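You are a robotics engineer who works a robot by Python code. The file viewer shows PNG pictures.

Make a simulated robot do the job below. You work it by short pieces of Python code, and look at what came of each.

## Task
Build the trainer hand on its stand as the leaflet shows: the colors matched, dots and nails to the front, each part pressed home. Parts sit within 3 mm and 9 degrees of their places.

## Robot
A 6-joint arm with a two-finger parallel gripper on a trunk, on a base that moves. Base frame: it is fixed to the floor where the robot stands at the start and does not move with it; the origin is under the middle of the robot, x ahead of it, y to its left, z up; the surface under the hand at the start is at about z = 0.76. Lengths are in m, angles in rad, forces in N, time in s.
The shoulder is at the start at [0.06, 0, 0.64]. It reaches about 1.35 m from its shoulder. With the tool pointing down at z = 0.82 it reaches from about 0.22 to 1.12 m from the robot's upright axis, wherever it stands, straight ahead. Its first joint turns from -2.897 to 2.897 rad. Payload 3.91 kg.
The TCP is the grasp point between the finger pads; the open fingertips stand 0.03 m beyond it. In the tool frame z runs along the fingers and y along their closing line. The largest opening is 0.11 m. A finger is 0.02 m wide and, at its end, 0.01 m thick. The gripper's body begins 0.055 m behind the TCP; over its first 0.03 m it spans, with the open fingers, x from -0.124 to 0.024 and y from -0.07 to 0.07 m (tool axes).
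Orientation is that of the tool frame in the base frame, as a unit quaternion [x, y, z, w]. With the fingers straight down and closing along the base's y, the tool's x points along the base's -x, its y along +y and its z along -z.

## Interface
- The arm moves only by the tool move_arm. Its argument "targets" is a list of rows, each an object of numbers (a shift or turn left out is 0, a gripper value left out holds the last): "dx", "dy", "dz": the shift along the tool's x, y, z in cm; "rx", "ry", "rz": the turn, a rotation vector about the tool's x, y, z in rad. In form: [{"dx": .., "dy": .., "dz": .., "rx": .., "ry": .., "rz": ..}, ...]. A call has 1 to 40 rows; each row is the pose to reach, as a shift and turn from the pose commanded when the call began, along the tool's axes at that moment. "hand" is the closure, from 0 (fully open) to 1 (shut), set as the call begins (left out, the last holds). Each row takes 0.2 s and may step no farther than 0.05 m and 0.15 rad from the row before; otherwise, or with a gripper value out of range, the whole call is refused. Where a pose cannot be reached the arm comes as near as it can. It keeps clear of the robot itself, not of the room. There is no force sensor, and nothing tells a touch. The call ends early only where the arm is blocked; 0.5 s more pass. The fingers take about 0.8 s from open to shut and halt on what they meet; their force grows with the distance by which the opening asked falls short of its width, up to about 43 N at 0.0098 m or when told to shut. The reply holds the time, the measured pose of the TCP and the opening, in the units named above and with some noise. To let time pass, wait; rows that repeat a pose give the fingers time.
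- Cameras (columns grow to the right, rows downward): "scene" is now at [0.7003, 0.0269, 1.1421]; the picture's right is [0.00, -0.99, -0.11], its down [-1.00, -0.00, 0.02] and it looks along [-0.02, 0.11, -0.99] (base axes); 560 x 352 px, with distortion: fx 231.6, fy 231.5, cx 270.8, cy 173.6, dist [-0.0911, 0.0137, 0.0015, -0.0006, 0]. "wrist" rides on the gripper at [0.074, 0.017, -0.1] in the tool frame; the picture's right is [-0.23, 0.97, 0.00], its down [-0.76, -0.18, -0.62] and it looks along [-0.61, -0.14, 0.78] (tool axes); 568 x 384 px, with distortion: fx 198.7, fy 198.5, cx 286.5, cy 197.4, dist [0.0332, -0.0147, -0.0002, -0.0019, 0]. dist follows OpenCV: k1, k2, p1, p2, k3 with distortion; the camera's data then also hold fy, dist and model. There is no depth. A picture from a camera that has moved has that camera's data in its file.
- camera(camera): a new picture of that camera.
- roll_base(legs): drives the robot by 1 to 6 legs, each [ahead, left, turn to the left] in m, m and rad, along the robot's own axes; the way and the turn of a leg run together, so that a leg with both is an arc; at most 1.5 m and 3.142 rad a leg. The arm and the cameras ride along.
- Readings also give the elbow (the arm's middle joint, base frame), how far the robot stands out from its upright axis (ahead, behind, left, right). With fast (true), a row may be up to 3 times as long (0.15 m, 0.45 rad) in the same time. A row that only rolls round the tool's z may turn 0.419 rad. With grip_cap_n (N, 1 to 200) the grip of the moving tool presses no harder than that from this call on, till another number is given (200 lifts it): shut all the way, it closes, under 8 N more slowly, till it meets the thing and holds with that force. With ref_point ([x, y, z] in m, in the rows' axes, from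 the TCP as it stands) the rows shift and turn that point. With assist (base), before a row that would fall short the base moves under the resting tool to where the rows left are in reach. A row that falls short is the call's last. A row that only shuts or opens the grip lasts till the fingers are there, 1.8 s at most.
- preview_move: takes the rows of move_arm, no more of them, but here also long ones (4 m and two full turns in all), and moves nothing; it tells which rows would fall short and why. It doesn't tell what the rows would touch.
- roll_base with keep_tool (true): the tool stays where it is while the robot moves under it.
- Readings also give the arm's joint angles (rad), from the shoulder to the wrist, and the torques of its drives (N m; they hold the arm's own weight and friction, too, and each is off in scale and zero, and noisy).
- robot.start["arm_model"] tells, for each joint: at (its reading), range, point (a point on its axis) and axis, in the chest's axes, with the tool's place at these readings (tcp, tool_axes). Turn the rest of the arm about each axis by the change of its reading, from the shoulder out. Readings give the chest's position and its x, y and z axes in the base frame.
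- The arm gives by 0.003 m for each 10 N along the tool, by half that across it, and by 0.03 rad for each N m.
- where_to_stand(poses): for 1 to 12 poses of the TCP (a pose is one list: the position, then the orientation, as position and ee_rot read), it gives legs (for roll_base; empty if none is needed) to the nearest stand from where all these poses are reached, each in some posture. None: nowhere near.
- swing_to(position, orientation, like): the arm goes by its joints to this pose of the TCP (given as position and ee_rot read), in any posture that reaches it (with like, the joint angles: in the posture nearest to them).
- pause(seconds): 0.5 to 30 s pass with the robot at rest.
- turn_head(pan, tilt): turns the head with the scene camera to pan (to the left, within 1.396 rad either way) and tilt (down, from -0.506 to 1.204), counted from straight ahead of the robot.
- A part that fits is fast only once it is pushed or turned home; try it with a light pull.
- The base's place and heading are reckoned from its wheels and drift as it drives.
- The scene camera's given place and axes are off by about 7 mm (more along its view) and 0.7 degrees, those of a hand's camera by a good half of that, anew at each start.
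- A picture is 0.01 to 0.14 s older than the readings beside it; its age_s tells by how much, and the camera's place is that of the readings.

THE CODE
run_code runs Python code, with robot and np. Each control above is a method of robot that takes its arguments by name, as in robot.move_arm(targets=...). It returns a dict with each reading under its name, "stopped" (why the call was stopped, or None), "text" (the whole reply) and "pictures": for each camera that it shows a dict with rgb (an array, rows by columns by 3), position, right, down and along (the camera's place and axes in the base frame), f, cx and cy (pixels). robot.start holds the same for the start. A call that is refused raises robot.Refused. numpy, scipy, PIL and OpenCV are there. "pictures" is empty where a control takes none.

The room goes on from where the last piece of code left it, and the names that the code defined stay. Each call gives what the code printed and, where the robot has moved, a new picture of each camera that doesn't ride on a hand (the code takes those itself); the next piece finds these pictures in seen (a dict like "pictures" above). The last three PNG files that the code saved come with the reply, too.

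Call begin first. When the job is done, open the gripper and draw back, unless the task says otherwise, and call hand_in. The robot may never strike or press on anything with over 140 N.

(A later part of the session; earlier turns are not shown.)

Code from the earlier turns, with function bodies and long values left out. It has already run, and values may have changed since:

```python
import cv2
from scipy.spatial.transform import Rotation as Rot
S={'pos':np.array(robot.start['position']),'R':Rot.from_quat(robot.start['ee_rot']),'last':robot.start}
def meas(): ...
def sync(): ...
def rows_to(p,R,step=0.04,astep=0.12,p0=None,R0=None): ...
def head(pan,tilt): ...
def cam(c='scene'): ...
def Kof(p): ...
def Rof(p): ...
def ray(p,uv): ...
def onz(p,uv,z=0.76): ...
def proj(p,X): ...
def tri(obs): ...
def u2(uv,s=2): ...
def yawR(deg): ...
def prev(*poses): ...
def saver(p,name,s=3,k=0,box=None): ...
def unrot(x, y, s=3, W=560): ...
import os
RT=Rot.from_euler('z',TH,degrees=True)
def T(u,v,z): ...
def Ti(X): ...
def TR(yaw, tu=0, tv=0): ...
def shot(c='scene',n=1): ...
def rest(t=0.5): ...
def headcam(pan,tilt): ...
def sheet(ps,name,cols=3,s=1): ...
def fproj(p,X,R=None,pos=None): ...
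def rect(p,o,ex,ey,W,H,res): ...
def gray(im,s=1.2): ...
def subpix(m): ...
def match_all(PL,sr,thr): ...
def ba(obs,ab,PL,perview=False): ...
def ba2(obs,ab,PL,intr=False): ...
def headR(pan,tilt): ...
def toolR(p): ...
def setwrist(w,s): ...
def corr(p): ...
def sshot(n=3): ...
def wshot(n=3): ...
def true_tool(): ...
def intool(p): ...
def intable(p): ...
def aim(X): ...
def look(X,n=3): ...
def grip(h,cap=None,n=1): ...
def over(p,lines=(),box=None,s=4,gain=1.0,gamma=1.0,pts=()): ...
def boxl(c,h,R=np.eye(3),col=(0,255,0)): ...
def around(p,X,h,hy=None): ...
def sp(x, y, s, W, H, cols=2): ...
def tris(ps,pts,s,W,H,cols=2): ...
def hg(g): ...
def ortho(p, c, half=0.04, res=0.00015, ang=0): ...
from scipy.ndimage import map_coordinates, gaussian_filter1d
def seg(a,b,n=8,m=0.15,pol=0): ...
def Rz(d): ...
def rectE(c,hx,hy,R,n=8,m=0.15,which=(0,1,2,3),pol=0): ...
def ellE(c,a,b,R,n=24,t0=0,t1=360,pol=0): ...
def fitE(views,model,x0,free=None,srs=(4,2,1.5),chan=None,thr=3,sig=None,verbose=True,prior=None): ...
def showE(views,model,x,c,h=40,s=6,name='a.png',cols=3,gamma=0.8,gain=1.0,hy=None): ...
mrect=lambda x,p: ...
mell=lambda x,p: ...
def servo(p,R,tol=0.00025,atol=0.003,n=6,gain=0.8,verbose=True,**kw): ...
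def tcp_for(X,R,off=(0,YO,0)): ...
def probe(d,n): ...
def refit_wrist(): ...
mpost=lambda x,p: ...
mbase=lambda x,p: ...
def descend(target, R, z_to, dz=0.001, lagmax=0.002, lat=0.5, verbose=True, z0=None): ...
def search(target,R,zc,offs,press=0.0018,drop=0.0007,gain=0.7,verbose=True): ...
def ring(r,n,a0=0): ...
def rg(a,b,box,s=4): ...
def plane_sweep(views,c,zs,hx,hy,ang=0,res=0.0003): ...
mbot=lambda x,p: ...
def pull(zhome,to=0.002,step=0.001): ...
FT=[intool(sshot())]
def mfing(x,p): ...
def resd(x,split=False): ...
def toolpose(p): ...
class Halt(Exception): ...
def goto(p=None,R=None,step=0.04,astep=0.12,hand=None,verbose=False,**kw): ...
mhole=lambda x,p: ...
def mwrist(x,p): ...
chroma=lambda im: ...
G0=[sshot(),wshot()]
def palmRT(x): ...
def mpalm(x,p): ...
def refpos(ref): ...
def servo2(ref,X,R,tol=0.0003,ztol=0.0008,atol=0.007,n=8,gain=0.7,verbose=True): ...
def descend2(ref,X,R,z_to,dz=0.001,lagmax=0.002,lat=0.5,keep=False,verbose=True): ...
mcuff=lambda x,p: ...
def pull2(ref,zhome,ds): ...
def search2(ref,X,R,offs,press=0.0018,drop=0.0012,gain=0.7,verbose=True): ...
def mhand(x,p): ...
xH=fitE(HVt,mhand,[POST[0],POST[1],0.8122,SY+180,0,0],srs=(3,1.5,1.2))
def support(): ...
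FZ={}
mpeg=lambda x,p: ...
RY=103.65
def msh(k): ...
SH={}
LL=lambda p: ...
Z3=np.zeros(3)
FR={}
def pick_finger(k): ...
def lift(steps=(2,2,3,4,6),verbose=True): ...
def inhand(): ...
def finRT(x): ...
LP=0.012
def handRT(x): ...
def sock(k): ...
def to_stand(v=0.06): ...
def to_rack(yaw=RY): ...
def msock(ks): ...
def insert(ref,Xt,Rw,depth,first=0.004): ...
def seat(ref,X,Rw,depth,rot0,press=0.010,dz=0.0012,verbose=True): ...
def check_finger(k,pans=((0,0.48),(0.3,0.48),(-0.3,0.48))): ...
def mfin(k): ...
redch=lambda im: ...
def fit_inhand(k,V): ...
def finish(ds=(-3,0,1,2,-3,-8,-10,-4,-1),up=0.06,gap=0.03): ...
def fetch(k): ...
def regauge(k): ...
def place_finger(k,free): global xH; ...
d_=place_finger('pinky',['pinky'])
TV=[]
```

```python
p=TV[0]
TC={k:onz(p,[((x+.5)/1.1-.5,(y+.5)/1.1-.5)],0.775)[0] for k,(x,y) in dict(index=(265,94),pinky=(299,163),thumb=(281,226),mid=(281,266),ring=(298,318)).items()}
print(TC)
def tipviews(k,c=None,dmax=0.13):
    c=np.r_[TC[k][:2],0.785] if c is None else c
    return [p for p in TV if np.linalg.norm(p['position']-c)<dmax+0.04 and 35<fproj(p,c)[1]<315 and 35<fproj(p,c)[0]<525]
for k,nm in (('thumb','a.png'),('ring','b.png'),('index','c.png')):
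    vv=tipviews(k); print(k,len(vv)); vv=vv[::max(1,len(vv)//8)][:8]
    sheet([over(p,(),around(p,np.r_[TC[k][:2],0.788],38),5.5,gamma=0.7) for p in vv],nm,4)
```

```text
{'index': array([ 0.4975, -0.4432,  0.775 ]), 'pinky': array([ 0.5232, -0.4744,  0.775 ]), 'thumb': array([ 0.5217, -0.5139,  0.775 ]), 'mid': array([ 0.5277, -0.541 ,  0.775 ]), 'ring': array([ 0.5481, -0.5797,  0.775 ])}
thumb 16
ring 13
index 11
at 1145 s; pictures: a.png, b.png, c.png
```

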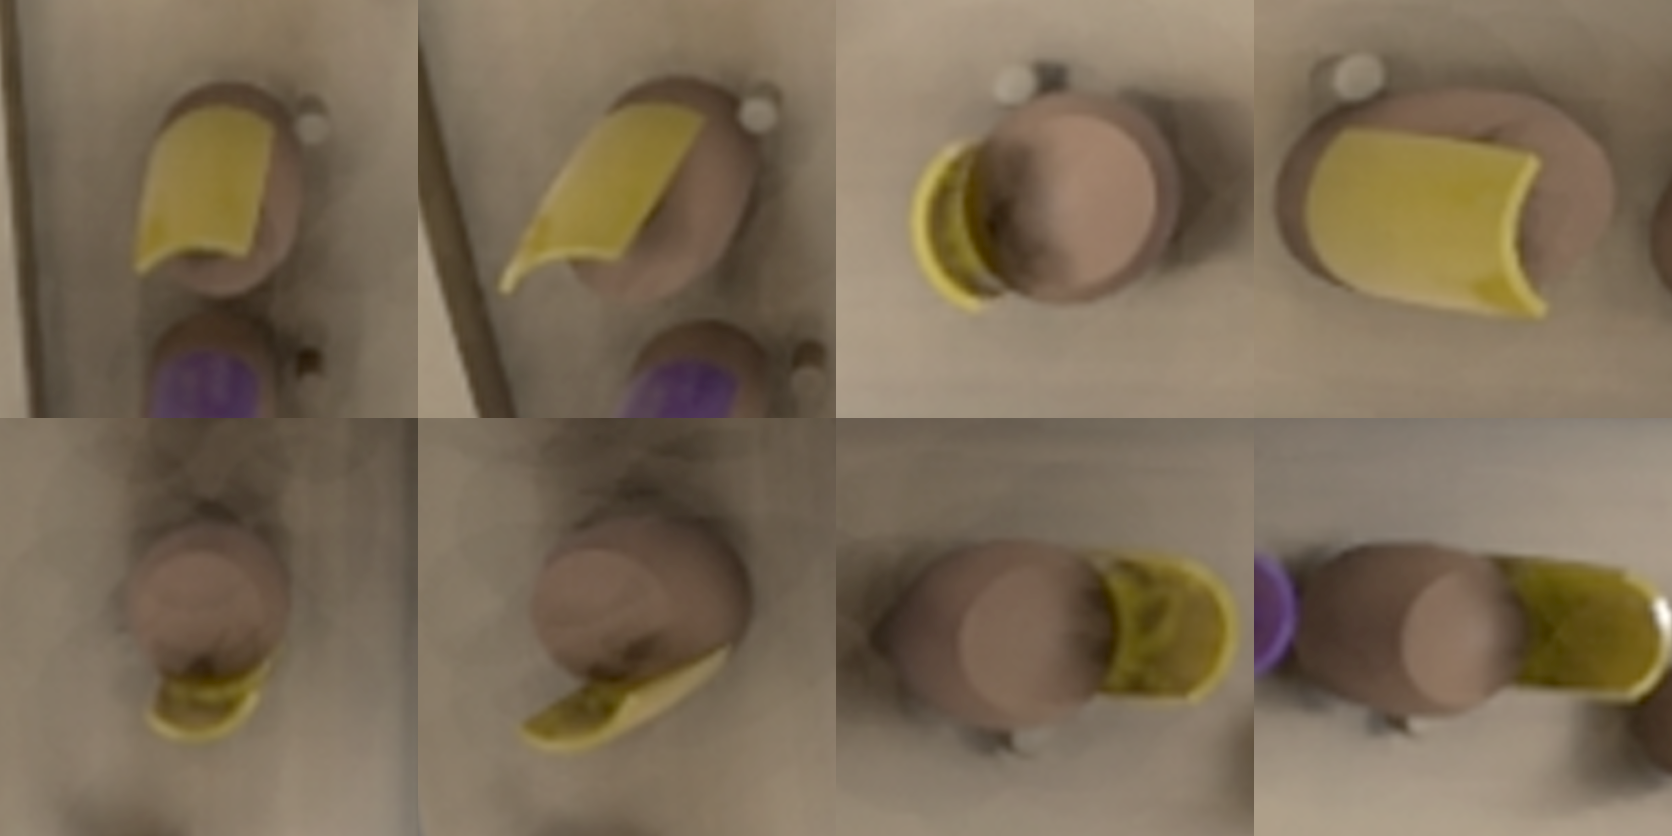

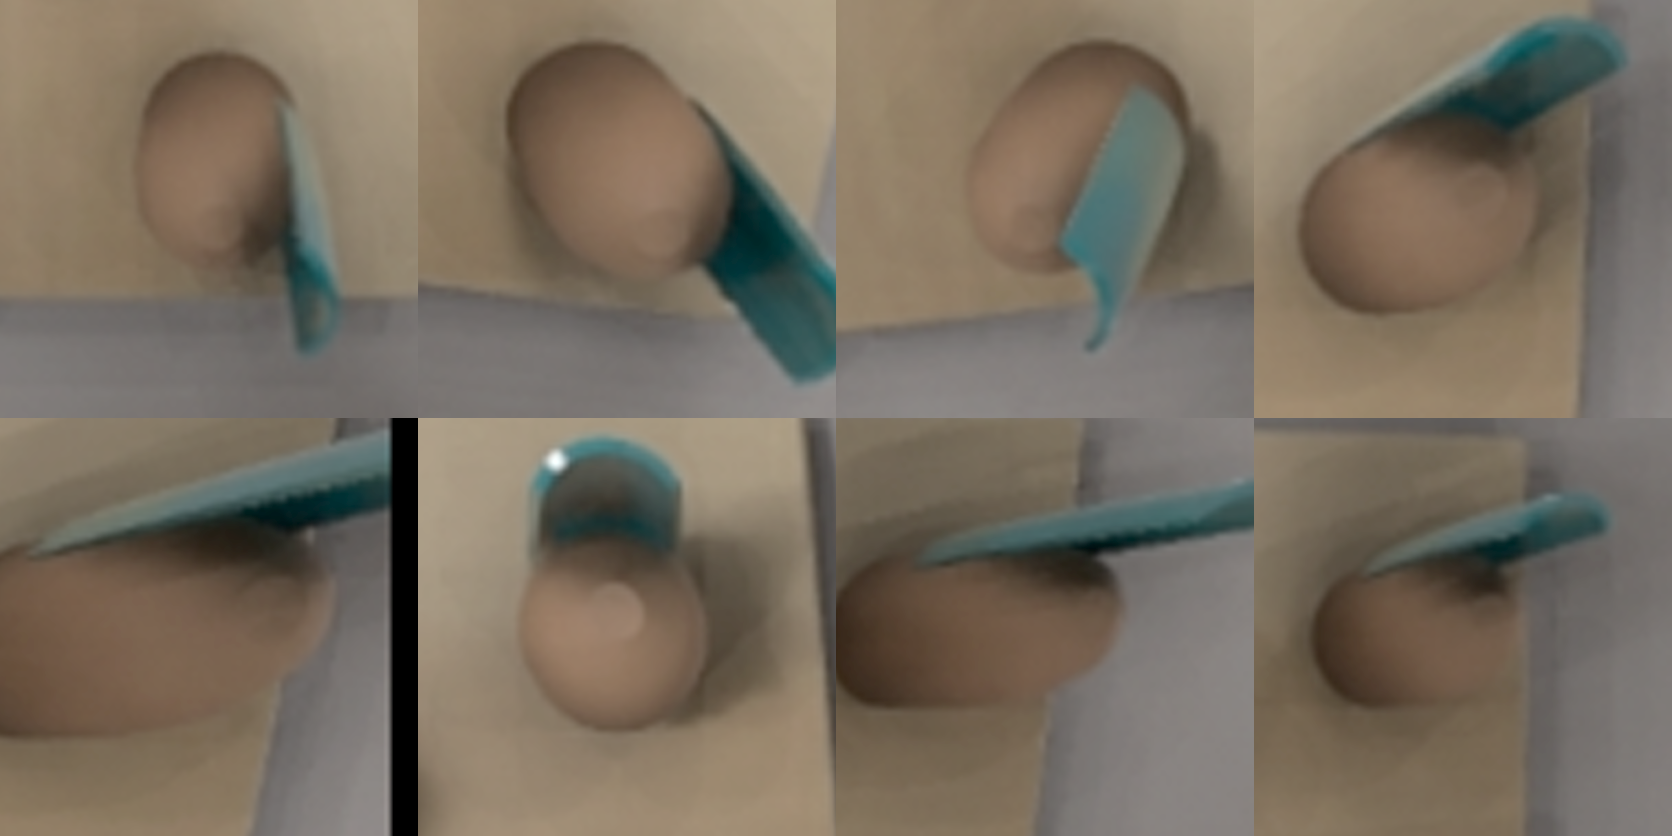

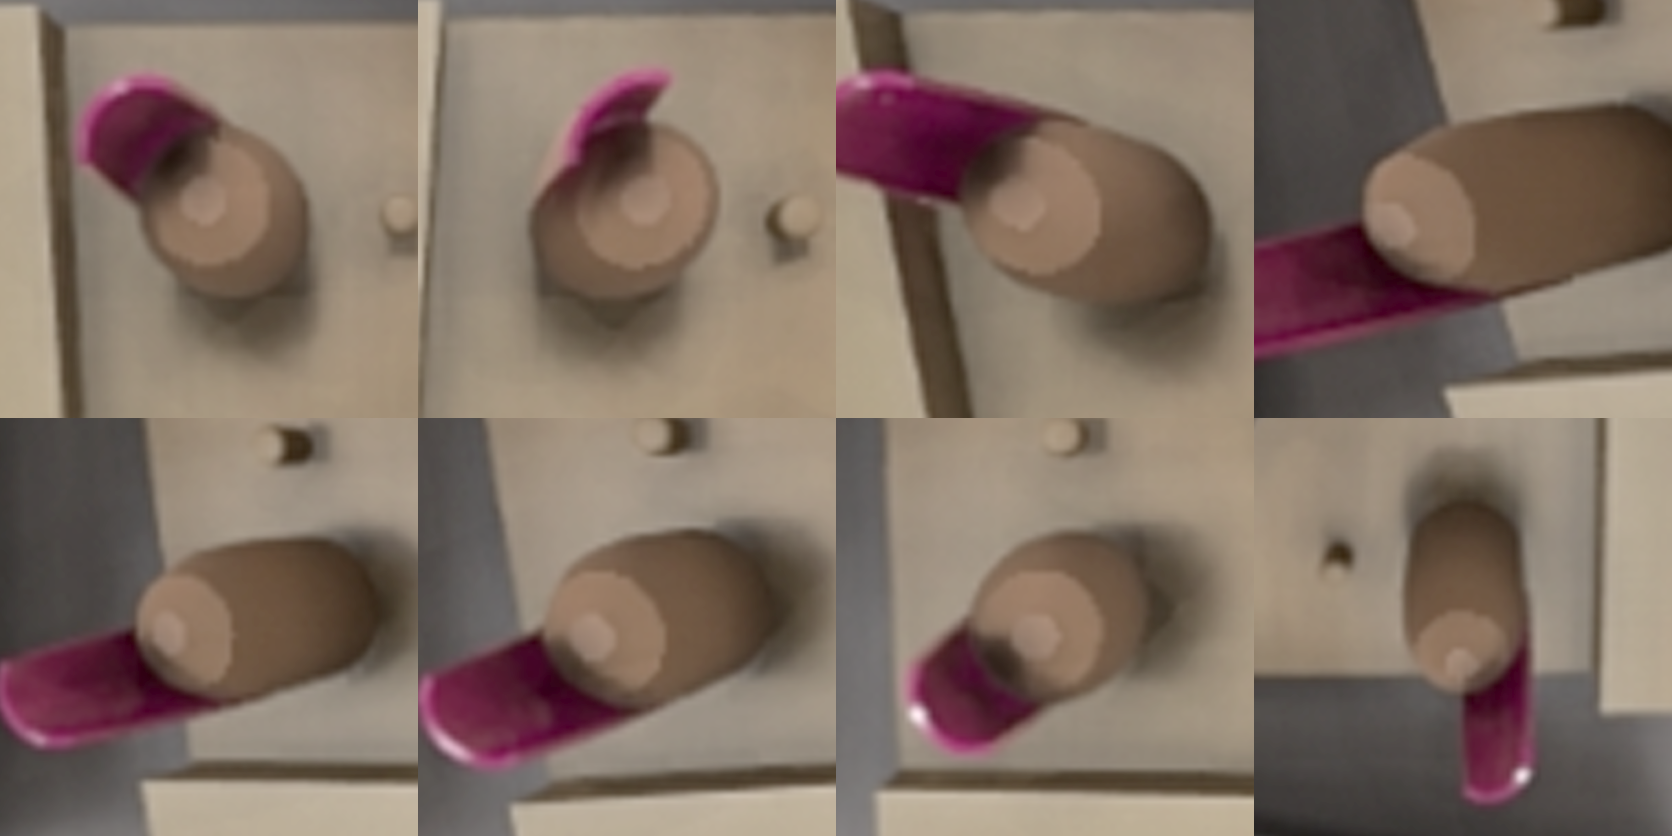

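```python
cb=np.array([0.5350,-0.5078,0.768])
print('board',plane_sweep([TV[i] for i in (0,6,9,15,18)],np.array([0.545,-0.51]),np.arange(0.764,0.772,0.0002),0.003,0.05,RY-90))
ZB=0.768
PH=dict(thumb=115,mid=103,index=140,ring=13.65,pinky=13.65)
def mtb(k):
    def m(x,p):
        v=p['position']-x[:3]; az=np.degrees(np.arctan2(v[1],v[0]))
        return ellE(x[:3],x[3],x[3],np.eye(3),16,az-60,az+60)
    return m
TB={}
for k in TC:
    vv=[p for p in tipviews(k) if np.linalg.norm(p['position'][:2]-TC[k][:2])>0.035]
    x=np.r_[TC[k][:2],ZB+0.0003,SH[k][3]]
    x=fitE(vv,mtb(k),x,free=(0,1),srs=(5,3),verbose=False)
    print(k); TB[k]=fitE(vv,mtb(k),x,free=(0,1,3),srs=(2,1.5,1.2))
def stack(vv,c,half=0.014,res=0.0001):
    n=int(2*half/res); ex=np.array([0,-1.,0]); ey=np.array([-1.,0,0])
    return np.array([rect(p,np.array(c)-(n-1)/2*res*(ex+ey),ex,ey,n,n,res)[0] for p in vv]).astype(np.float32)
ims=[]
for z in (0.806,0.8075,0.809):
    for k in TC:
        st=stack(tipviews(k),[*TB[k][:2],z]); im=np.clip(st.mean(0)*1.5,0,255).astype(np.uint8); cv2.drawMarker(im,(140,140),(0,255,0),cv2.MARKER_CROSS,9,1); ims.append(dict(rgb=im))
sheet(ims,'a.png',5,1.2)
```

```text
board (np.float64(0.764), np.float32(0.28298643))
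index
fit [0.50176, -0.44764, 0.7683, 0.00613] 
  sd [0.00013, 0.00022, 0.00018] 
  n [11, 9, 9, 9, 11, 2, 14, 14] med [0.49, 0.73, 0.53, 0.29, 0.34, 0.35, 0.43, 0.37]
pinky
fit [0.5247, -0.47413, 0.7683, 0.00785] 
  sd [7e-05, 7e-05, 5e-05] 
  n [8, 10, 10, 10, 9, 7, 9, 12, 7, 9, 13, 7] med [0.39, 0.37, 0.64, 0.78, 0.23, 0.1, 0.52, 0.6, 0.28, 0.84, 0.33, 0.42]
thumb
fit [0.52288, -0.51547, 0.7683, 0.00901] 
  sd [5e-05, 6e-05, 5e-05] 
  n [16, 16, 13, 16, 13, 12] med [0.05, 0.11, 0.05, 0.04, 0.18, 0.27]
mid
fit [0.52801, -0.54312, 0.7683, 0.00888] 
  sd [9e-05, 0.0001, 7e-05] 
  n [5, 8, 5, 5, 4, 4, 8, 2, 5] med [0.84, 0.36, 0.68, 0.34, 0.58, 0.85, 0.45, 1.12, 0.6]
ring
fit [0.54857, -0.57833, 0.7683, 0.0078] 
  sd [4e-05, 7e-05, 5e-05] 
  n [16, 16, 16, 16, 16, 16, 16, 16, 16, 16] med [0.19, 0.18, 0.08, 0.15, 0.09, 0.06, 0.07, 0.21, 0.14, 0.16]
at 1145 s; pictures: a.png
```

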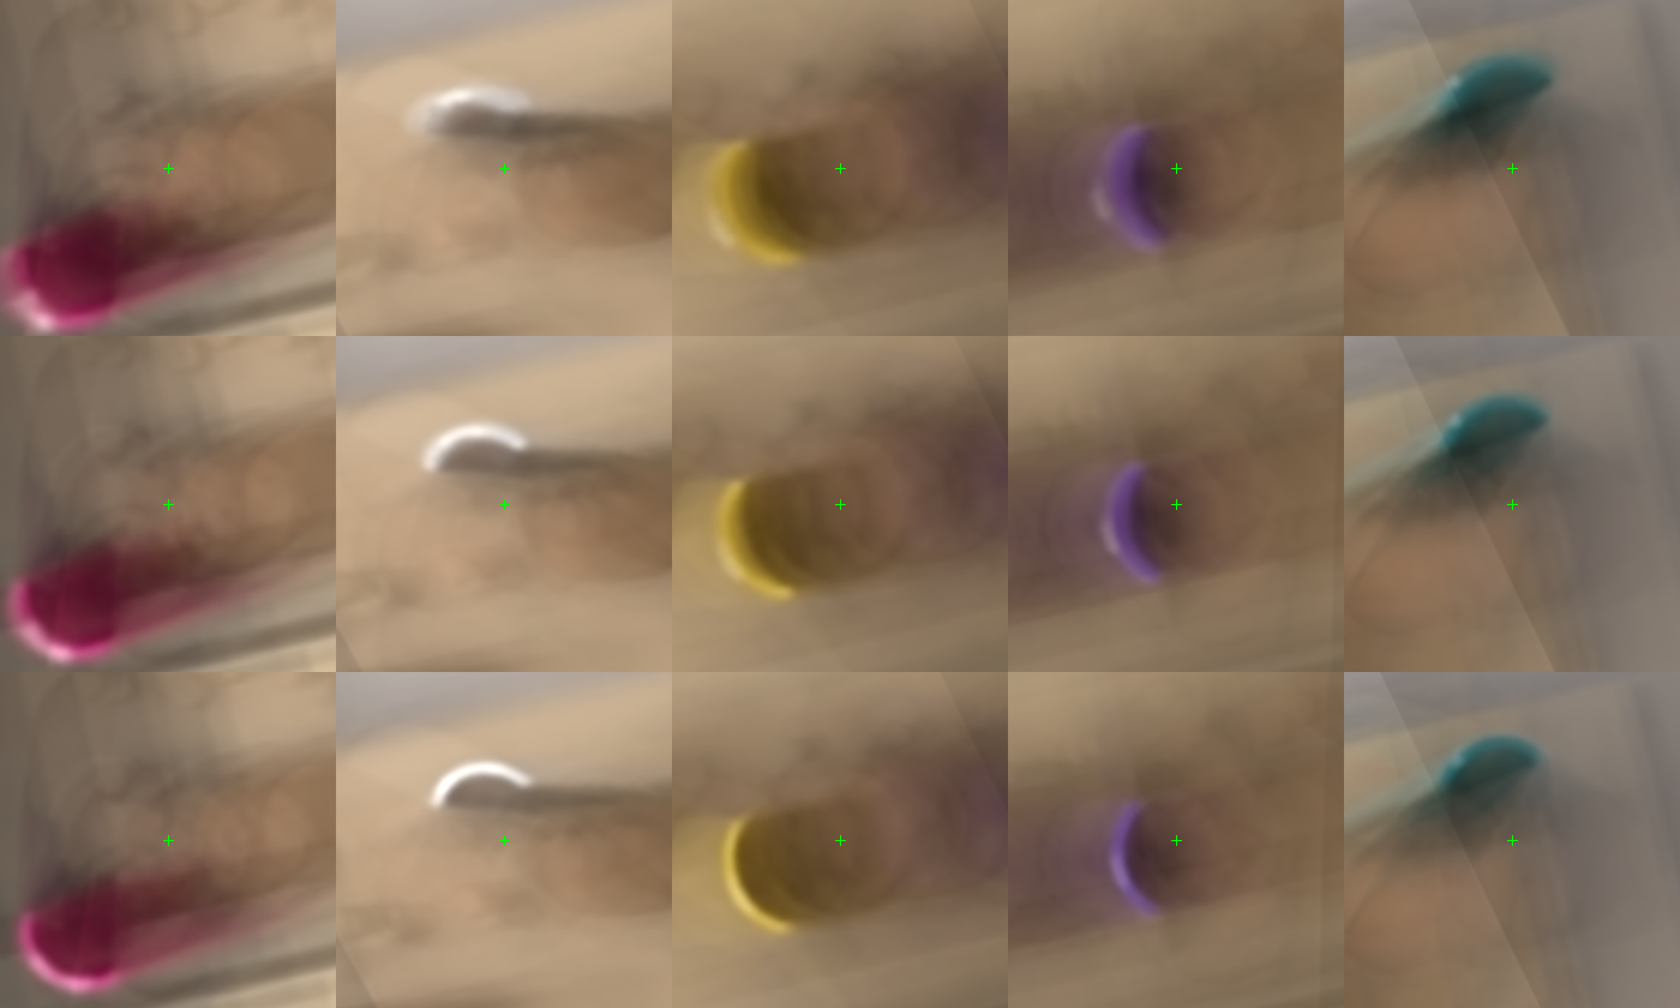

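```python
TC.update(index=np.array([0.4977,-0.4428,0.775]),pinky=np.array([0.5238,-0.4738,0.775]),mid=np.array([0.5276,-0.5468,0.775]),thumb=np.r_[TB['thumb'][:2],0.775],ring=np.r_[TB['ring'][:2],0.775])
PH=dict(thumb=114.9,mid=101.6,index=146,ring=13.65,pinky=13.65); ims=[]; ims2=[]
def symfit(vv,c,ph,rn,z):
    st=stack(vv,[*c,z],0.016); G=cv2.GaussianBlur(st.mean(0),(0,0),1.0); G=G-cv2.GaussianBlur(G,(0,0),10)
    a,b=np.meshgrid(np.arange(rn-0.005,rn+0.0015,0.0001),np.arange(0.0001,0.0068,0.0001))
    def samp(ph,off,s):
        R=Rz(ph)[:2,:2]; q=np.stack([a,s*b+off],-1)@R.T
        return np.stack([map_coordinates(G[...,ch],[159.5-q[...,0]/1e-4,159.5-q[...,1]/1e-4],order=1) for ch in range(3)],-1).ravel()
    f=lambda x: np.corrcoef(samp(x[0],x[1]/1000,1),samp(x[0],x[1]/1000,-1))[0,1]
    from scipy.optimize import minimize
    grid=np.arange(ph-12,ph+12,0.25); p1=grid[np.argmax([f([g,0]) for g in grid])]
    s=minimize(lambda x:-f(x),[p1,0],method='Nelder-Mead',options=dict(initial_simplex=[[p1,0],[p1+2,-0.2],[p1,0.2]]))
    return p1,s.x,-s.fun,st.mean(0)
for k in TC:
    vv=[p for p in tipviews(k) if np.linalg.norm(p['position'][:2]-TC[k][:2])>0.035]
    x=np.r_[TC[k][:2],ZB+0.0003,SH[k][3]+0.0001]
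    x=fitE(vv,mtb(k),x,free=(0,1),srs=(3,2),verbose=False)
    print(k); TB[k]=fitE(vv,mtb(k),x,free=(0,1,3),srs=(1.5,1.2))
    for z in (0.809,0.8095):
        p1,xx,cc,im=symfit(tipviews(k),TB[k][:2],PH[k],TB[k][3]+0.0007,z); print('   z',z,'through centre',p1,'free',xx.round(2),round(cc,3))
    im=np.clip(im*1.5,0,255).astype(np.uint8); d=Rz(p1)[:2,0]; cv2.line(im,(160,160),(int(160-150*d[1]),int(160-150*d[0])),(0,255,0),1); cv2.circle(im,(160,160),int(TB[k][3]*1e4),(0,255,255),1); ims.append(dict(rgb=im))
    ims2+=[over(p,[e[0] for e in mtb(k)(TB[k],p)],around(p,TB[k][:3]+[0,0,0.005],32),5,gamma=0.7) for p in (vv[0],vv[len(vv)//2],vv[-1])]
sheet(ims+ims2[0::3]+ims2[1::3]+ims2[2::3],'a.png',5,1.1)
```

```text
index
fit [0.49791, -0.44307, 0.7683, 0.00794] 
  sd [6e-05, 8e-05, 7e-05] 
  n [14, 13, 12, 10, 15, 12, 11, 15] med [0.2, 0.19, 0.1, 0.18, 0.21, 0.12, 0.25, 0.13]
   z 0.809 through centre 145.75 free [151.08  -0.49] 0.929
   z 0.8095 through centre 146.5 free [153.64  -0.58] 0.918
pinky
fit [0.52331, -0.47341, 0.7683, 0.00711] 
  sd [4e-05, 3e-05, 3e-05] 
  n [16, 15, 9, 7, 9, 14, 14, 12, 11, 12, 11, 14] med [0.05, 0.11, 0.18, 0.1, 0.06, 0.18, 0.11, 0.2, 0.2, 0.25, 0.13, 0.13]
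   z 0.809 through centre 14.9 free [12.82  0.15] 0.91
   z 0.8095 through centre 13.4 free [13.1   0.02] 0.92
thumb
fit [0.52291, -0.51548, 0.7683, 0.00902] 
  sd [4e-05, 5e-05, 3e-05] 
  n [16, 16, 13, 8, 5, 16, 13, 11] med [0.06, 0.11, 0.07, 0.26, 0.3, 0.05, 0.17, 0.29]
   z 0.809 through centre 115.15 free [114.47   0.06] 0.961
   z 0.8095 through centre 115.4 free [115.48  -0.  ] 0.96
mid
fit [0.52755, -0.54709, 0.7683, 0.00835] 
  sd [4e-05, 7e-05, 5e-05] 
  n [8, 10, 15, 16, 9, 16, 7] med [0.18, 0.15, 0.07, 0.13, 0.8, 0.12, 0.24]
   z 0.809 through centre 100.85 free [102.51  -0.15] 0.927
   z 0.8095 through centre 100.6 free [103.04  -0.22] 0.932
ring
fit [0.54857, -0.57833, 0.7683, 0.0078] 
  sd [4e-05, 7e-05, 5e-05] 
  n [16, 16, 16, 16, 16, 16, 16, 16, 16, 16] med [0.19, 0.18, 0.08, 0.15, 0.09, 0.06, 0.07, 0.21, 0.14, 0.16]
   z 0.809 through centre 16.15 free [17.57 -0.14] 0.717
   z 0.8095 through centre 17.4 free [16.82  0.06] 0.731
at 1145 s; pictures: a.png
```

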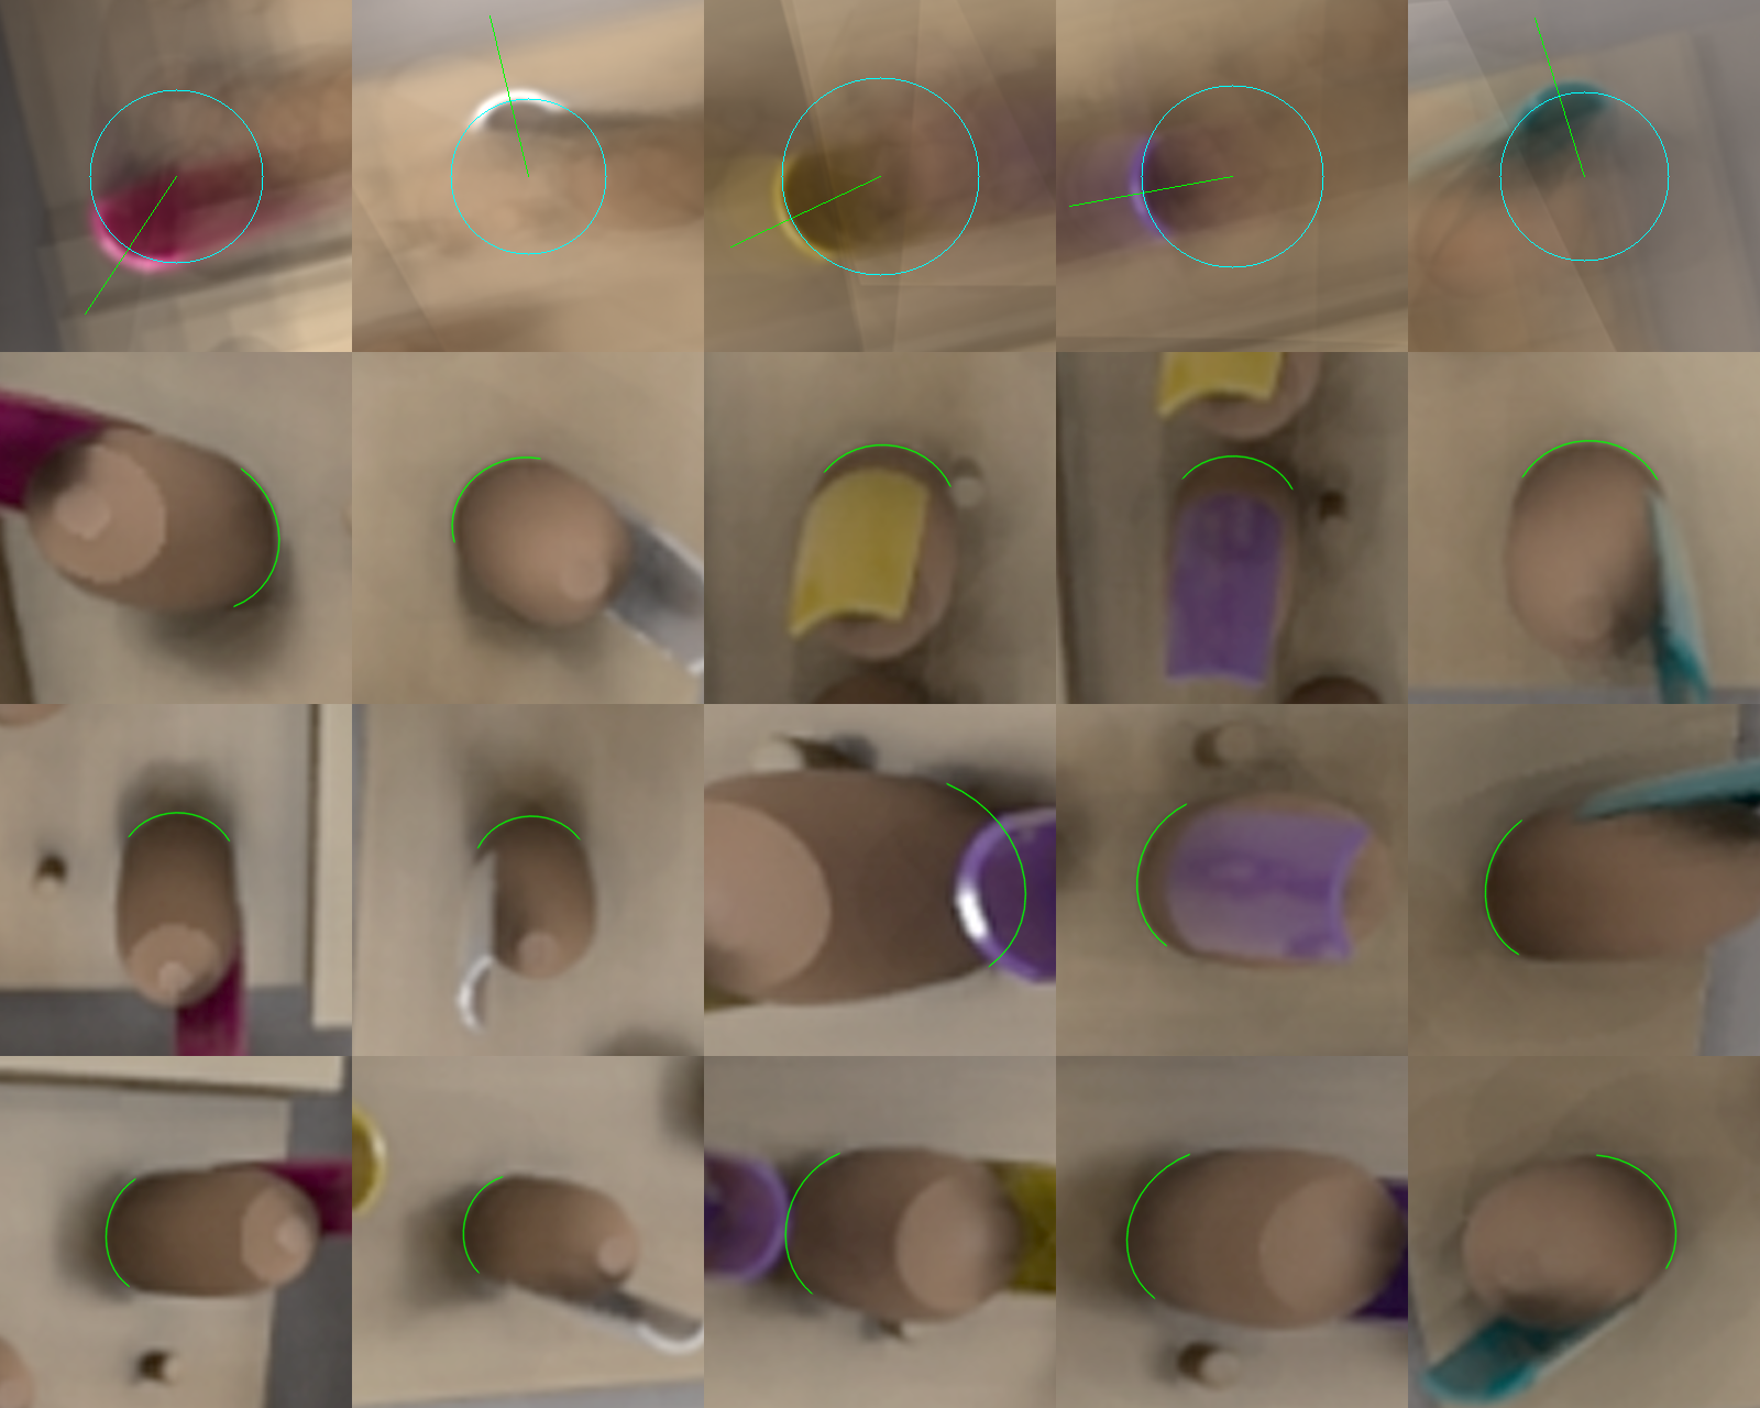

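```python
PH=dict(thumb=115.2,mid=101.3,index=146.5,ring=14.5,pinky=13.7)
pin0=TB['pinky'][:2]+0.036*Rz(RY)[:2,0]; ims=[]
vv=[p for p in TV if np.linalg.norm(p['position'][:2]-pin0)<0.11 and 25<fproj(p,np.r_[pin0,0.772])[1]<325 and 25<fproj(p,np.r_[pin0,0.772])[0]<535]; print(len(vv))
for z in (0.771,0.772,0.773,0.774,0.775,0.776):
    ims.append(dict(rgb=np.clip(stack(vv,[*pin0,z],0.006,0.00005).mean(0)*1.5,0,255).astype(np.uint8)))
sheet(ims,'a.png',6)
p=FT[0]; g=p['gap']; L=[]
for z in (0.03,0.02,0.01,0,-0.01):
    L.append([(-0.01,-g/2,z),(-0.01,-g/2-0.02,z)])
for y in (0.005,0.01,0.015,0.02): L.append(([(-0.01,-g/2-y-0.0012,0.03),(-0.01,-g/2-y-0.0012,-0.01)],(255,255,0)))
p2=intool(G0[1]); g2=p2['gap']; L2=[[(0.01,g2/2,z),(0.01,g2/2+0.02,z)] for z in (0.03,0.02,0.01,0,-0.01,-0.02)]+[([(0.01,g2/2+y,0.03),(0.01,g2/2+y,-0.02)],(255,255,0)) for y in (0,0.01,0.015,0.02)]
sheet([over(p,L,(320,220,460,352),5,gamma=0.7),over(p2,L2,(300,120,440,252),5,gamma=0.7)],'b.png',2)
```

```text
14
at 1145 s; pictures: a.png, b.png
```

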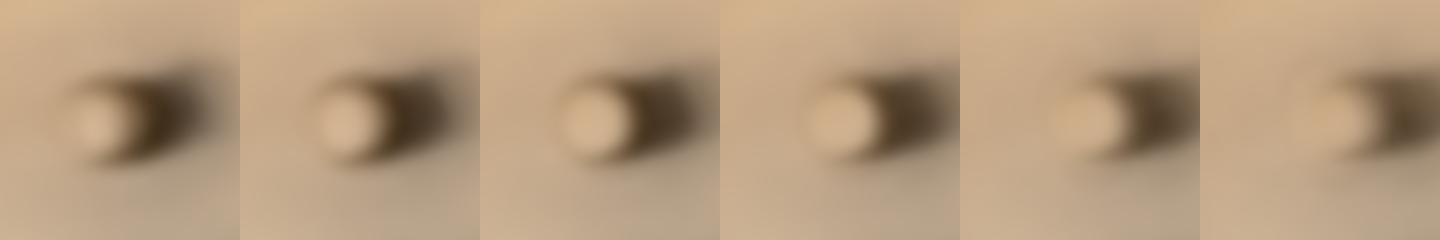

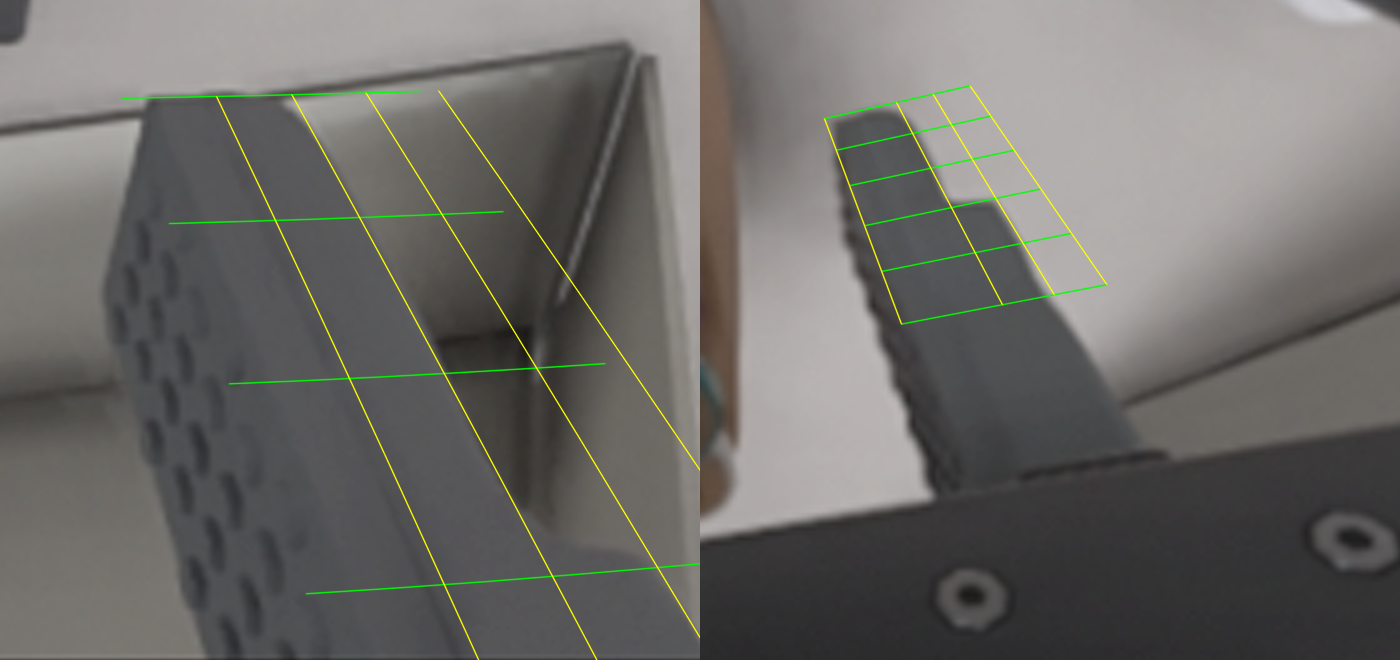

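```python
def grab_tip(c,yaw,zfinger,gap,cap,zhover=0.90):
    Rf=TR(yaw); head(0,0.48)
    goto(T(c[0],c[1],zhover),Rf,hand=hg(gap))
    servo2(Z3,T(c[0],c[1],c[2]+0.041+0.03+0.008),Rf,tol=0.0006,n=4)
    zt=zfinger+0.03
    goto(S['pos']+[0,0,zt+0.004-true_tool()[0][2]],step=0.01); rest()
    servo2(Z3,T(c[0],c[1],zt),Rf,tol=0.0003,ztol=0.0007,n=10)
    A=[sshot(),wshot()]; tq=np.array(S['last']['joint torques'])
    grip(1,cap=cap); rest(); B=[sshot(),wshot()]
    print('dtq',np.array(S['last']['joint torques'])-tq)
    sheet([over(A[0],(),(180,190,340,352),3.5,gamma=0.7),over(B[0],(),(180,190,340,352),3.5,gamma=0.7),rg(A[0],B[0],(180,190,340,352),3.5),over(A[1],(),(235,125,345,235),5,gamma=0.7),over(B[1],(),(235,125,345,235),5,gamma=0.7),rg(A[1],B[1],(235,125,345,235),5)],'a.png',3)
    return A,B
goto(T(0.56,-0.54,0.94)); goto(None,TR(-64.8))
A,B=grab_tip(TB['thumb'][:3],PH['thumb']-180,0.778,0.026,10)
```

```text
servo err [ 0.22 -0.16  0.4 ] [-0.  -0.5  1. ] 3
  servo err [-0.09 -0.17 -0.19] [-0.  -0.4  1. ] 1
gap 0.0169 None
dtq [ 0.   -0.15  0.04  0.02  0.04  0.    0.01]
at 1160 s; pictures: scene, a.png
```

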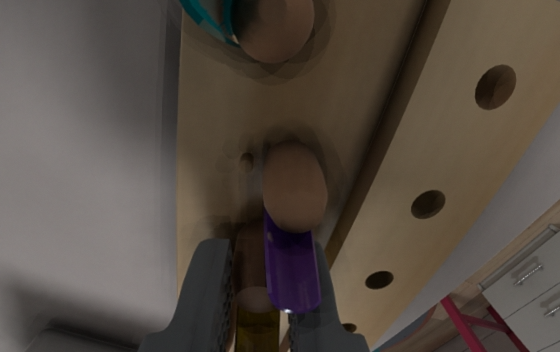

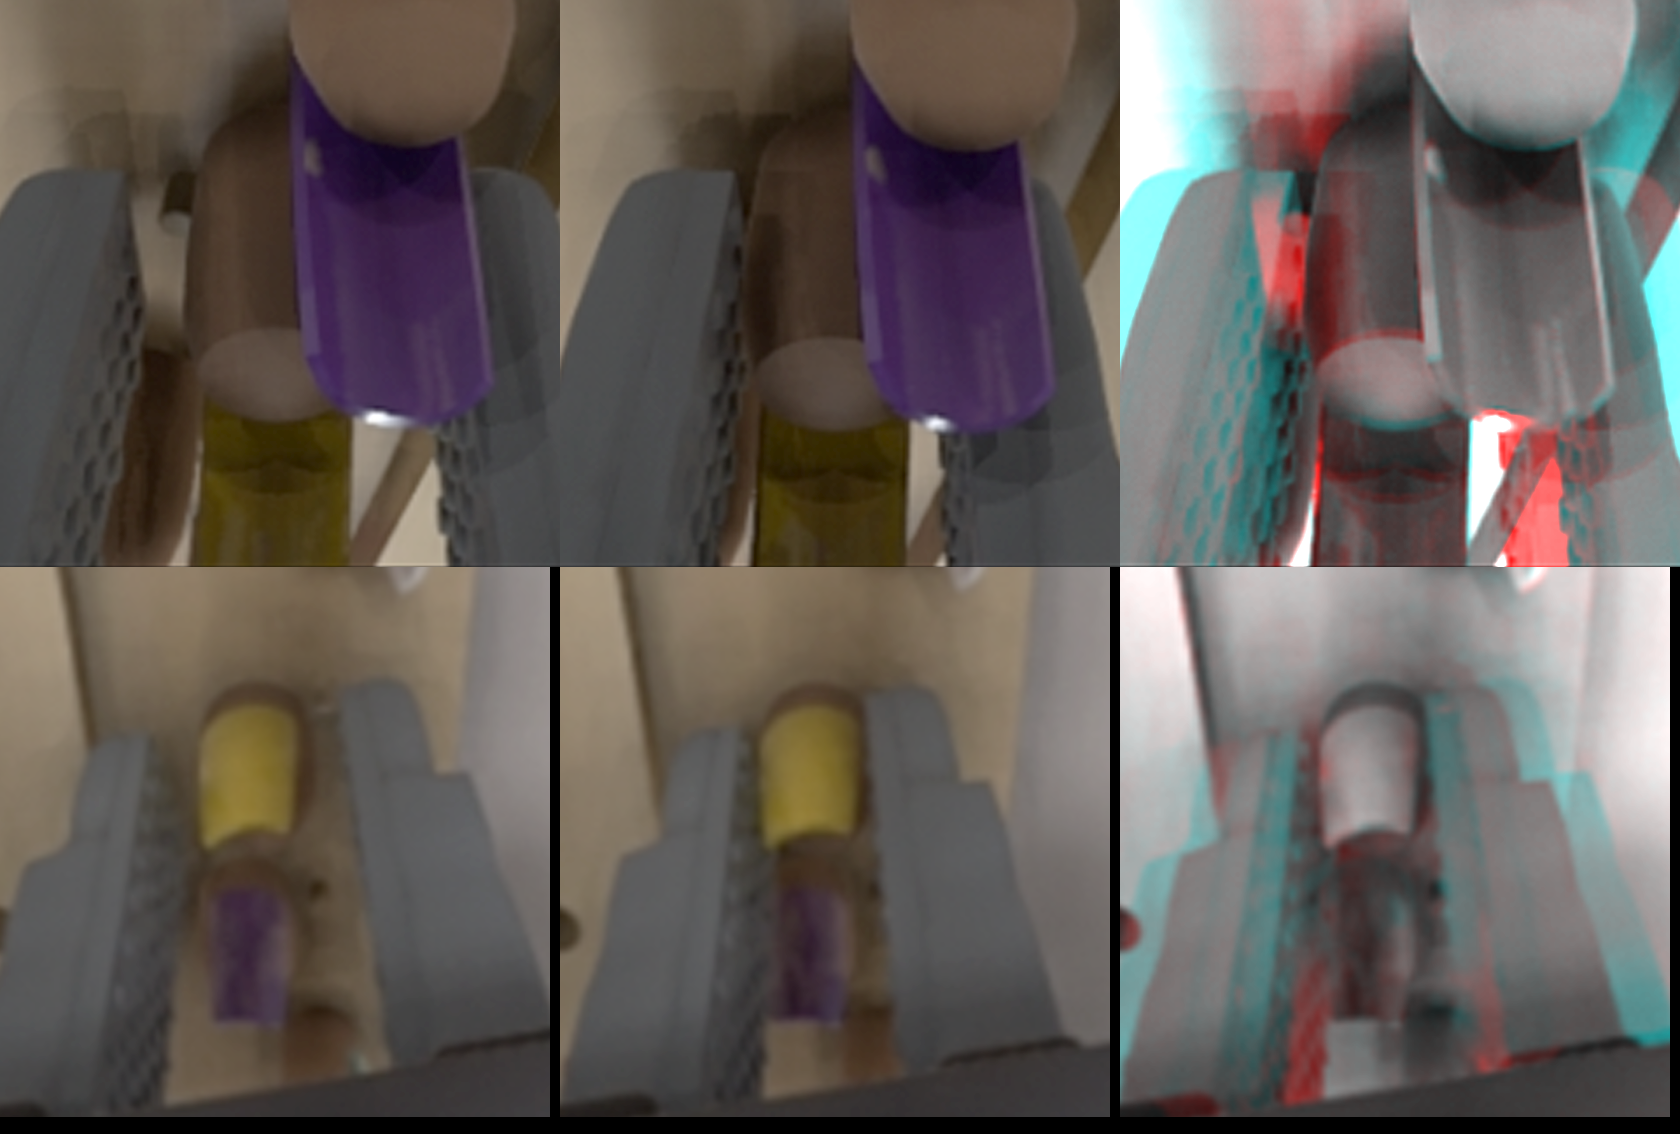

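```python
tg,Rg=B[0]['tool']; base=Rg.T@(T(*TB['thumb'][:2],ZB)-tg); print(base)
lift(verbose=False); goto(S['pos']+[0,0,0.04],step=0.012); rest(); C=[sshot(),wshot()]
SPOT=np.array([0.489,-0.5744,0.7767]); Rf=Rot.from_matrix(Rg)
goto(T(*SPOT)-Rf.apply(base)+[0,0,0.048],step=0.015)
servo2(base,T(*SPOT)+[0,0,0.004],Rf,tol=0.0008,n=4)
print(descend2(base,T(*SPOT),Rf,SPOT[2]-0.002,dz=0.0008,lagmax=0.0014,lat=0.0)); D=[sshot(),wshot()]
sheet([rg(B[0],C[0],(180,190,340,352),3.5),rg(B[0],D[0],(180,190,340,352),3.5),rg(B[1],C[1],(235,125,345,235),5),rg(B[1],D[1],(235,125,345,235),5)],'a.png',2)
```

```text
[ 0.0001 -0.0002  0.0402]
  servo err [-0.63  0.16 -0.65] [ 4.6  3.7 -0.4] 1
dz 4.6 lag 0.8 xy [ 0.73 -0.2 ] rot [-4.7 -3.8  0.4] dtq [-0.1  0.6  0.5  0.  -0.1] 0.0167
dz 3.6 lag 0.6 xy [0.49 0.41] rot [-4.6 -3.6  0.4] dtq [-0.3 -0.5  0.4  0.  -0.1] 0.0167
dz 3.5 lag 1.3 xy [0.5 0.4] rot [-4.7 -3.7  0.4] dtq [-0.2  0.4  0.6  0.  -0.1] 0.0167
dz 1.5 lag 0.1 xy [0.65 0.25] rot [-4.6 -3.7  0.4] dtq [-0.2  0.5  0.6  0.1 -0.1] 0.0167
dz 0.4 lag -0.2 xy [ 0.04 -0.39] rot [-4.5 -3.8  0.5] dtq [-0.6  0.4  0.6 -0.  -0.1] 0.0167
dz 0.0 lag 0.2 xy [ 0.25 -0.36] rot [-4.6 -3.7  0.4] dtq [-0.2  0.5  0.6  0.1 -0.1] 0.0167
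dz -0.3 lag 0.7 xy [ 0.23 -0.45] rot [-4.5 -3.8  0.5] dtq [-0.1  2.1  1.5  0.1 -0.2] 0.0167
dz -0.3 lag 1.4 xy [ 0.34 -0.45] rot [-4.1 -4.2  0.6] dtq [-0.2  3.8  2.8  0.1 -0.3] 0.0167
lag
at 1171 s; pictures: scene, a.png
```

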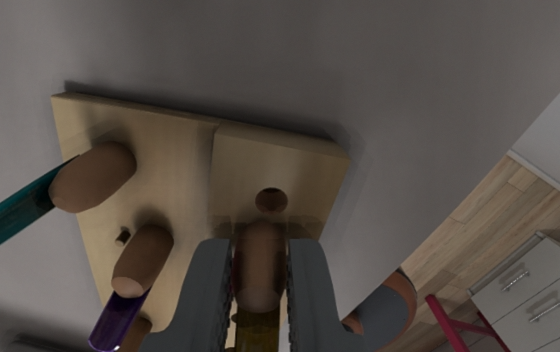

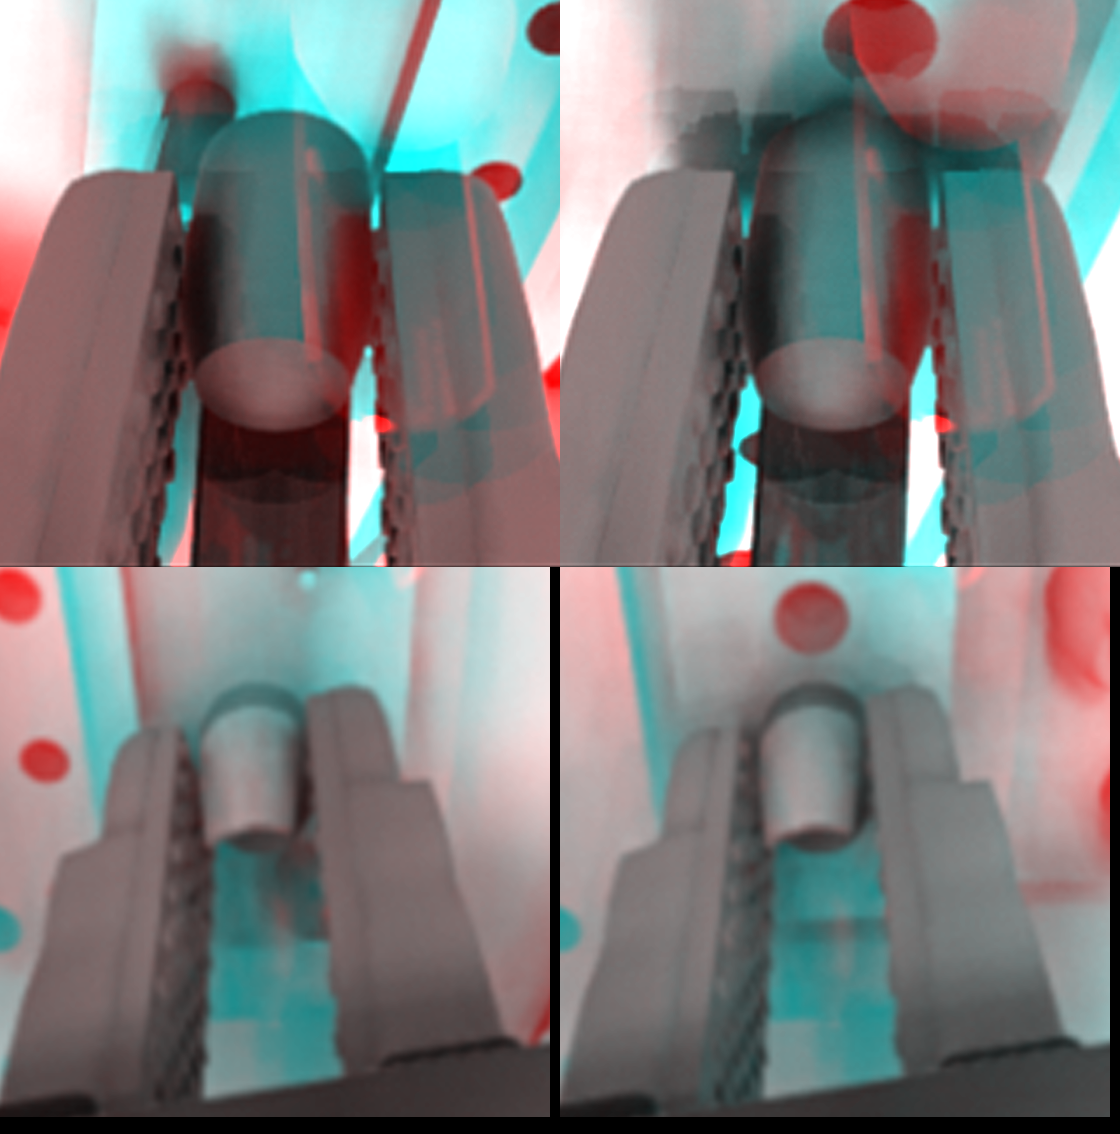

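```python
goto(S['pos']+[0,0,0.0008]); grip(hg(0.022),n=2); grip(hg(0.032),n=2)
goto(S['pos']+[0,0,0.06],step=0.01); ZT=0.7764
def survey_tip(k,c,zb,yaw,ph0):
    V=[]; R=TR(yaw)
    for dx,dz in ((0.045,0.075),(0.0,0.085)):
        goto(T(c[0],c[1],zb+0.035+dz)+R.apply([dx,0,0]),R,step=0.02)
        for pn in (0,0.35,-0.35): head(pn,0.3 if dx else 0.45); rest(); V.append(intable(sshot()))
        if not dx: V.append(intable(wshot()))
    head(0,0.48); return V
def fit_tip(k,V,c,zb,ph0):
    vv=[p for p in V if np.linalg.norm(p['position'][:2]-c[:2])>0.03]
    x=np.r_[c[:2],zb+0.0003,TB[k][3]]
    x=fitE(vv,mtb(k),x,free=(0,1),srs=(3,2,1.2))
    p1,xx,cc,im=symfit([p for p in V if p['cam']=='scene'],x[:2],ph0,x[3]+0.0007,zb+0.0412); print('nail',p1,xx.round(2),round(cc,3))
    im=np.clip(im*1.5,0,255).astype(np.uint8); d=Rz(p1)[:2,0]; cv2.line(im,(160,160),(int(160-150*d[1]),int(160-150*d[0])),(0,255,0),1); cv2.circle(im,(160,160),int(x[3]*1e4),(0,255,255),1)
    sheet([dict(rgb=im)]+[over(p,[e[0] for e in mtb(k)(x,p)],around(p,x[:3]+[0,0,0.015],40),4,gamma=0.7) for p in vv],'b.png',5,1.1)
    return x,p1,xx
V=survey_tip('thumb',SPOT,ZT,-64.8,115.2)
goto(S['pos']+[0,0,0.02]); V+=survey_tip('thumb',SPOT,ZT,-154.8,115.2)
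xt,p1,xx=fit_tip('thumb',V,SPOT+np.array([0.0003,-0.0004,0]),ZT,115.2)
```

```text
gap 0.0217 None
gap 0.0321 None
fit [0.49062, -0.57422, 0.7767, 0.00902] 
  sd [3e-05, 4e-05] 
  n [3, 9, 8, 10, 11, 9, 14, 15, 11, 16, 13, 12, 15, 12] med [0.05, 0.48, 0.1, 0.33, 0.67, 0.37, 0.17, 0.09, 0.15, 0.08, 0.23, 0.2, 0.08, 0.48]
nail 115.45 [114.21   0.12] 0.938
at 1206 s; pictures: scene, b.png
```

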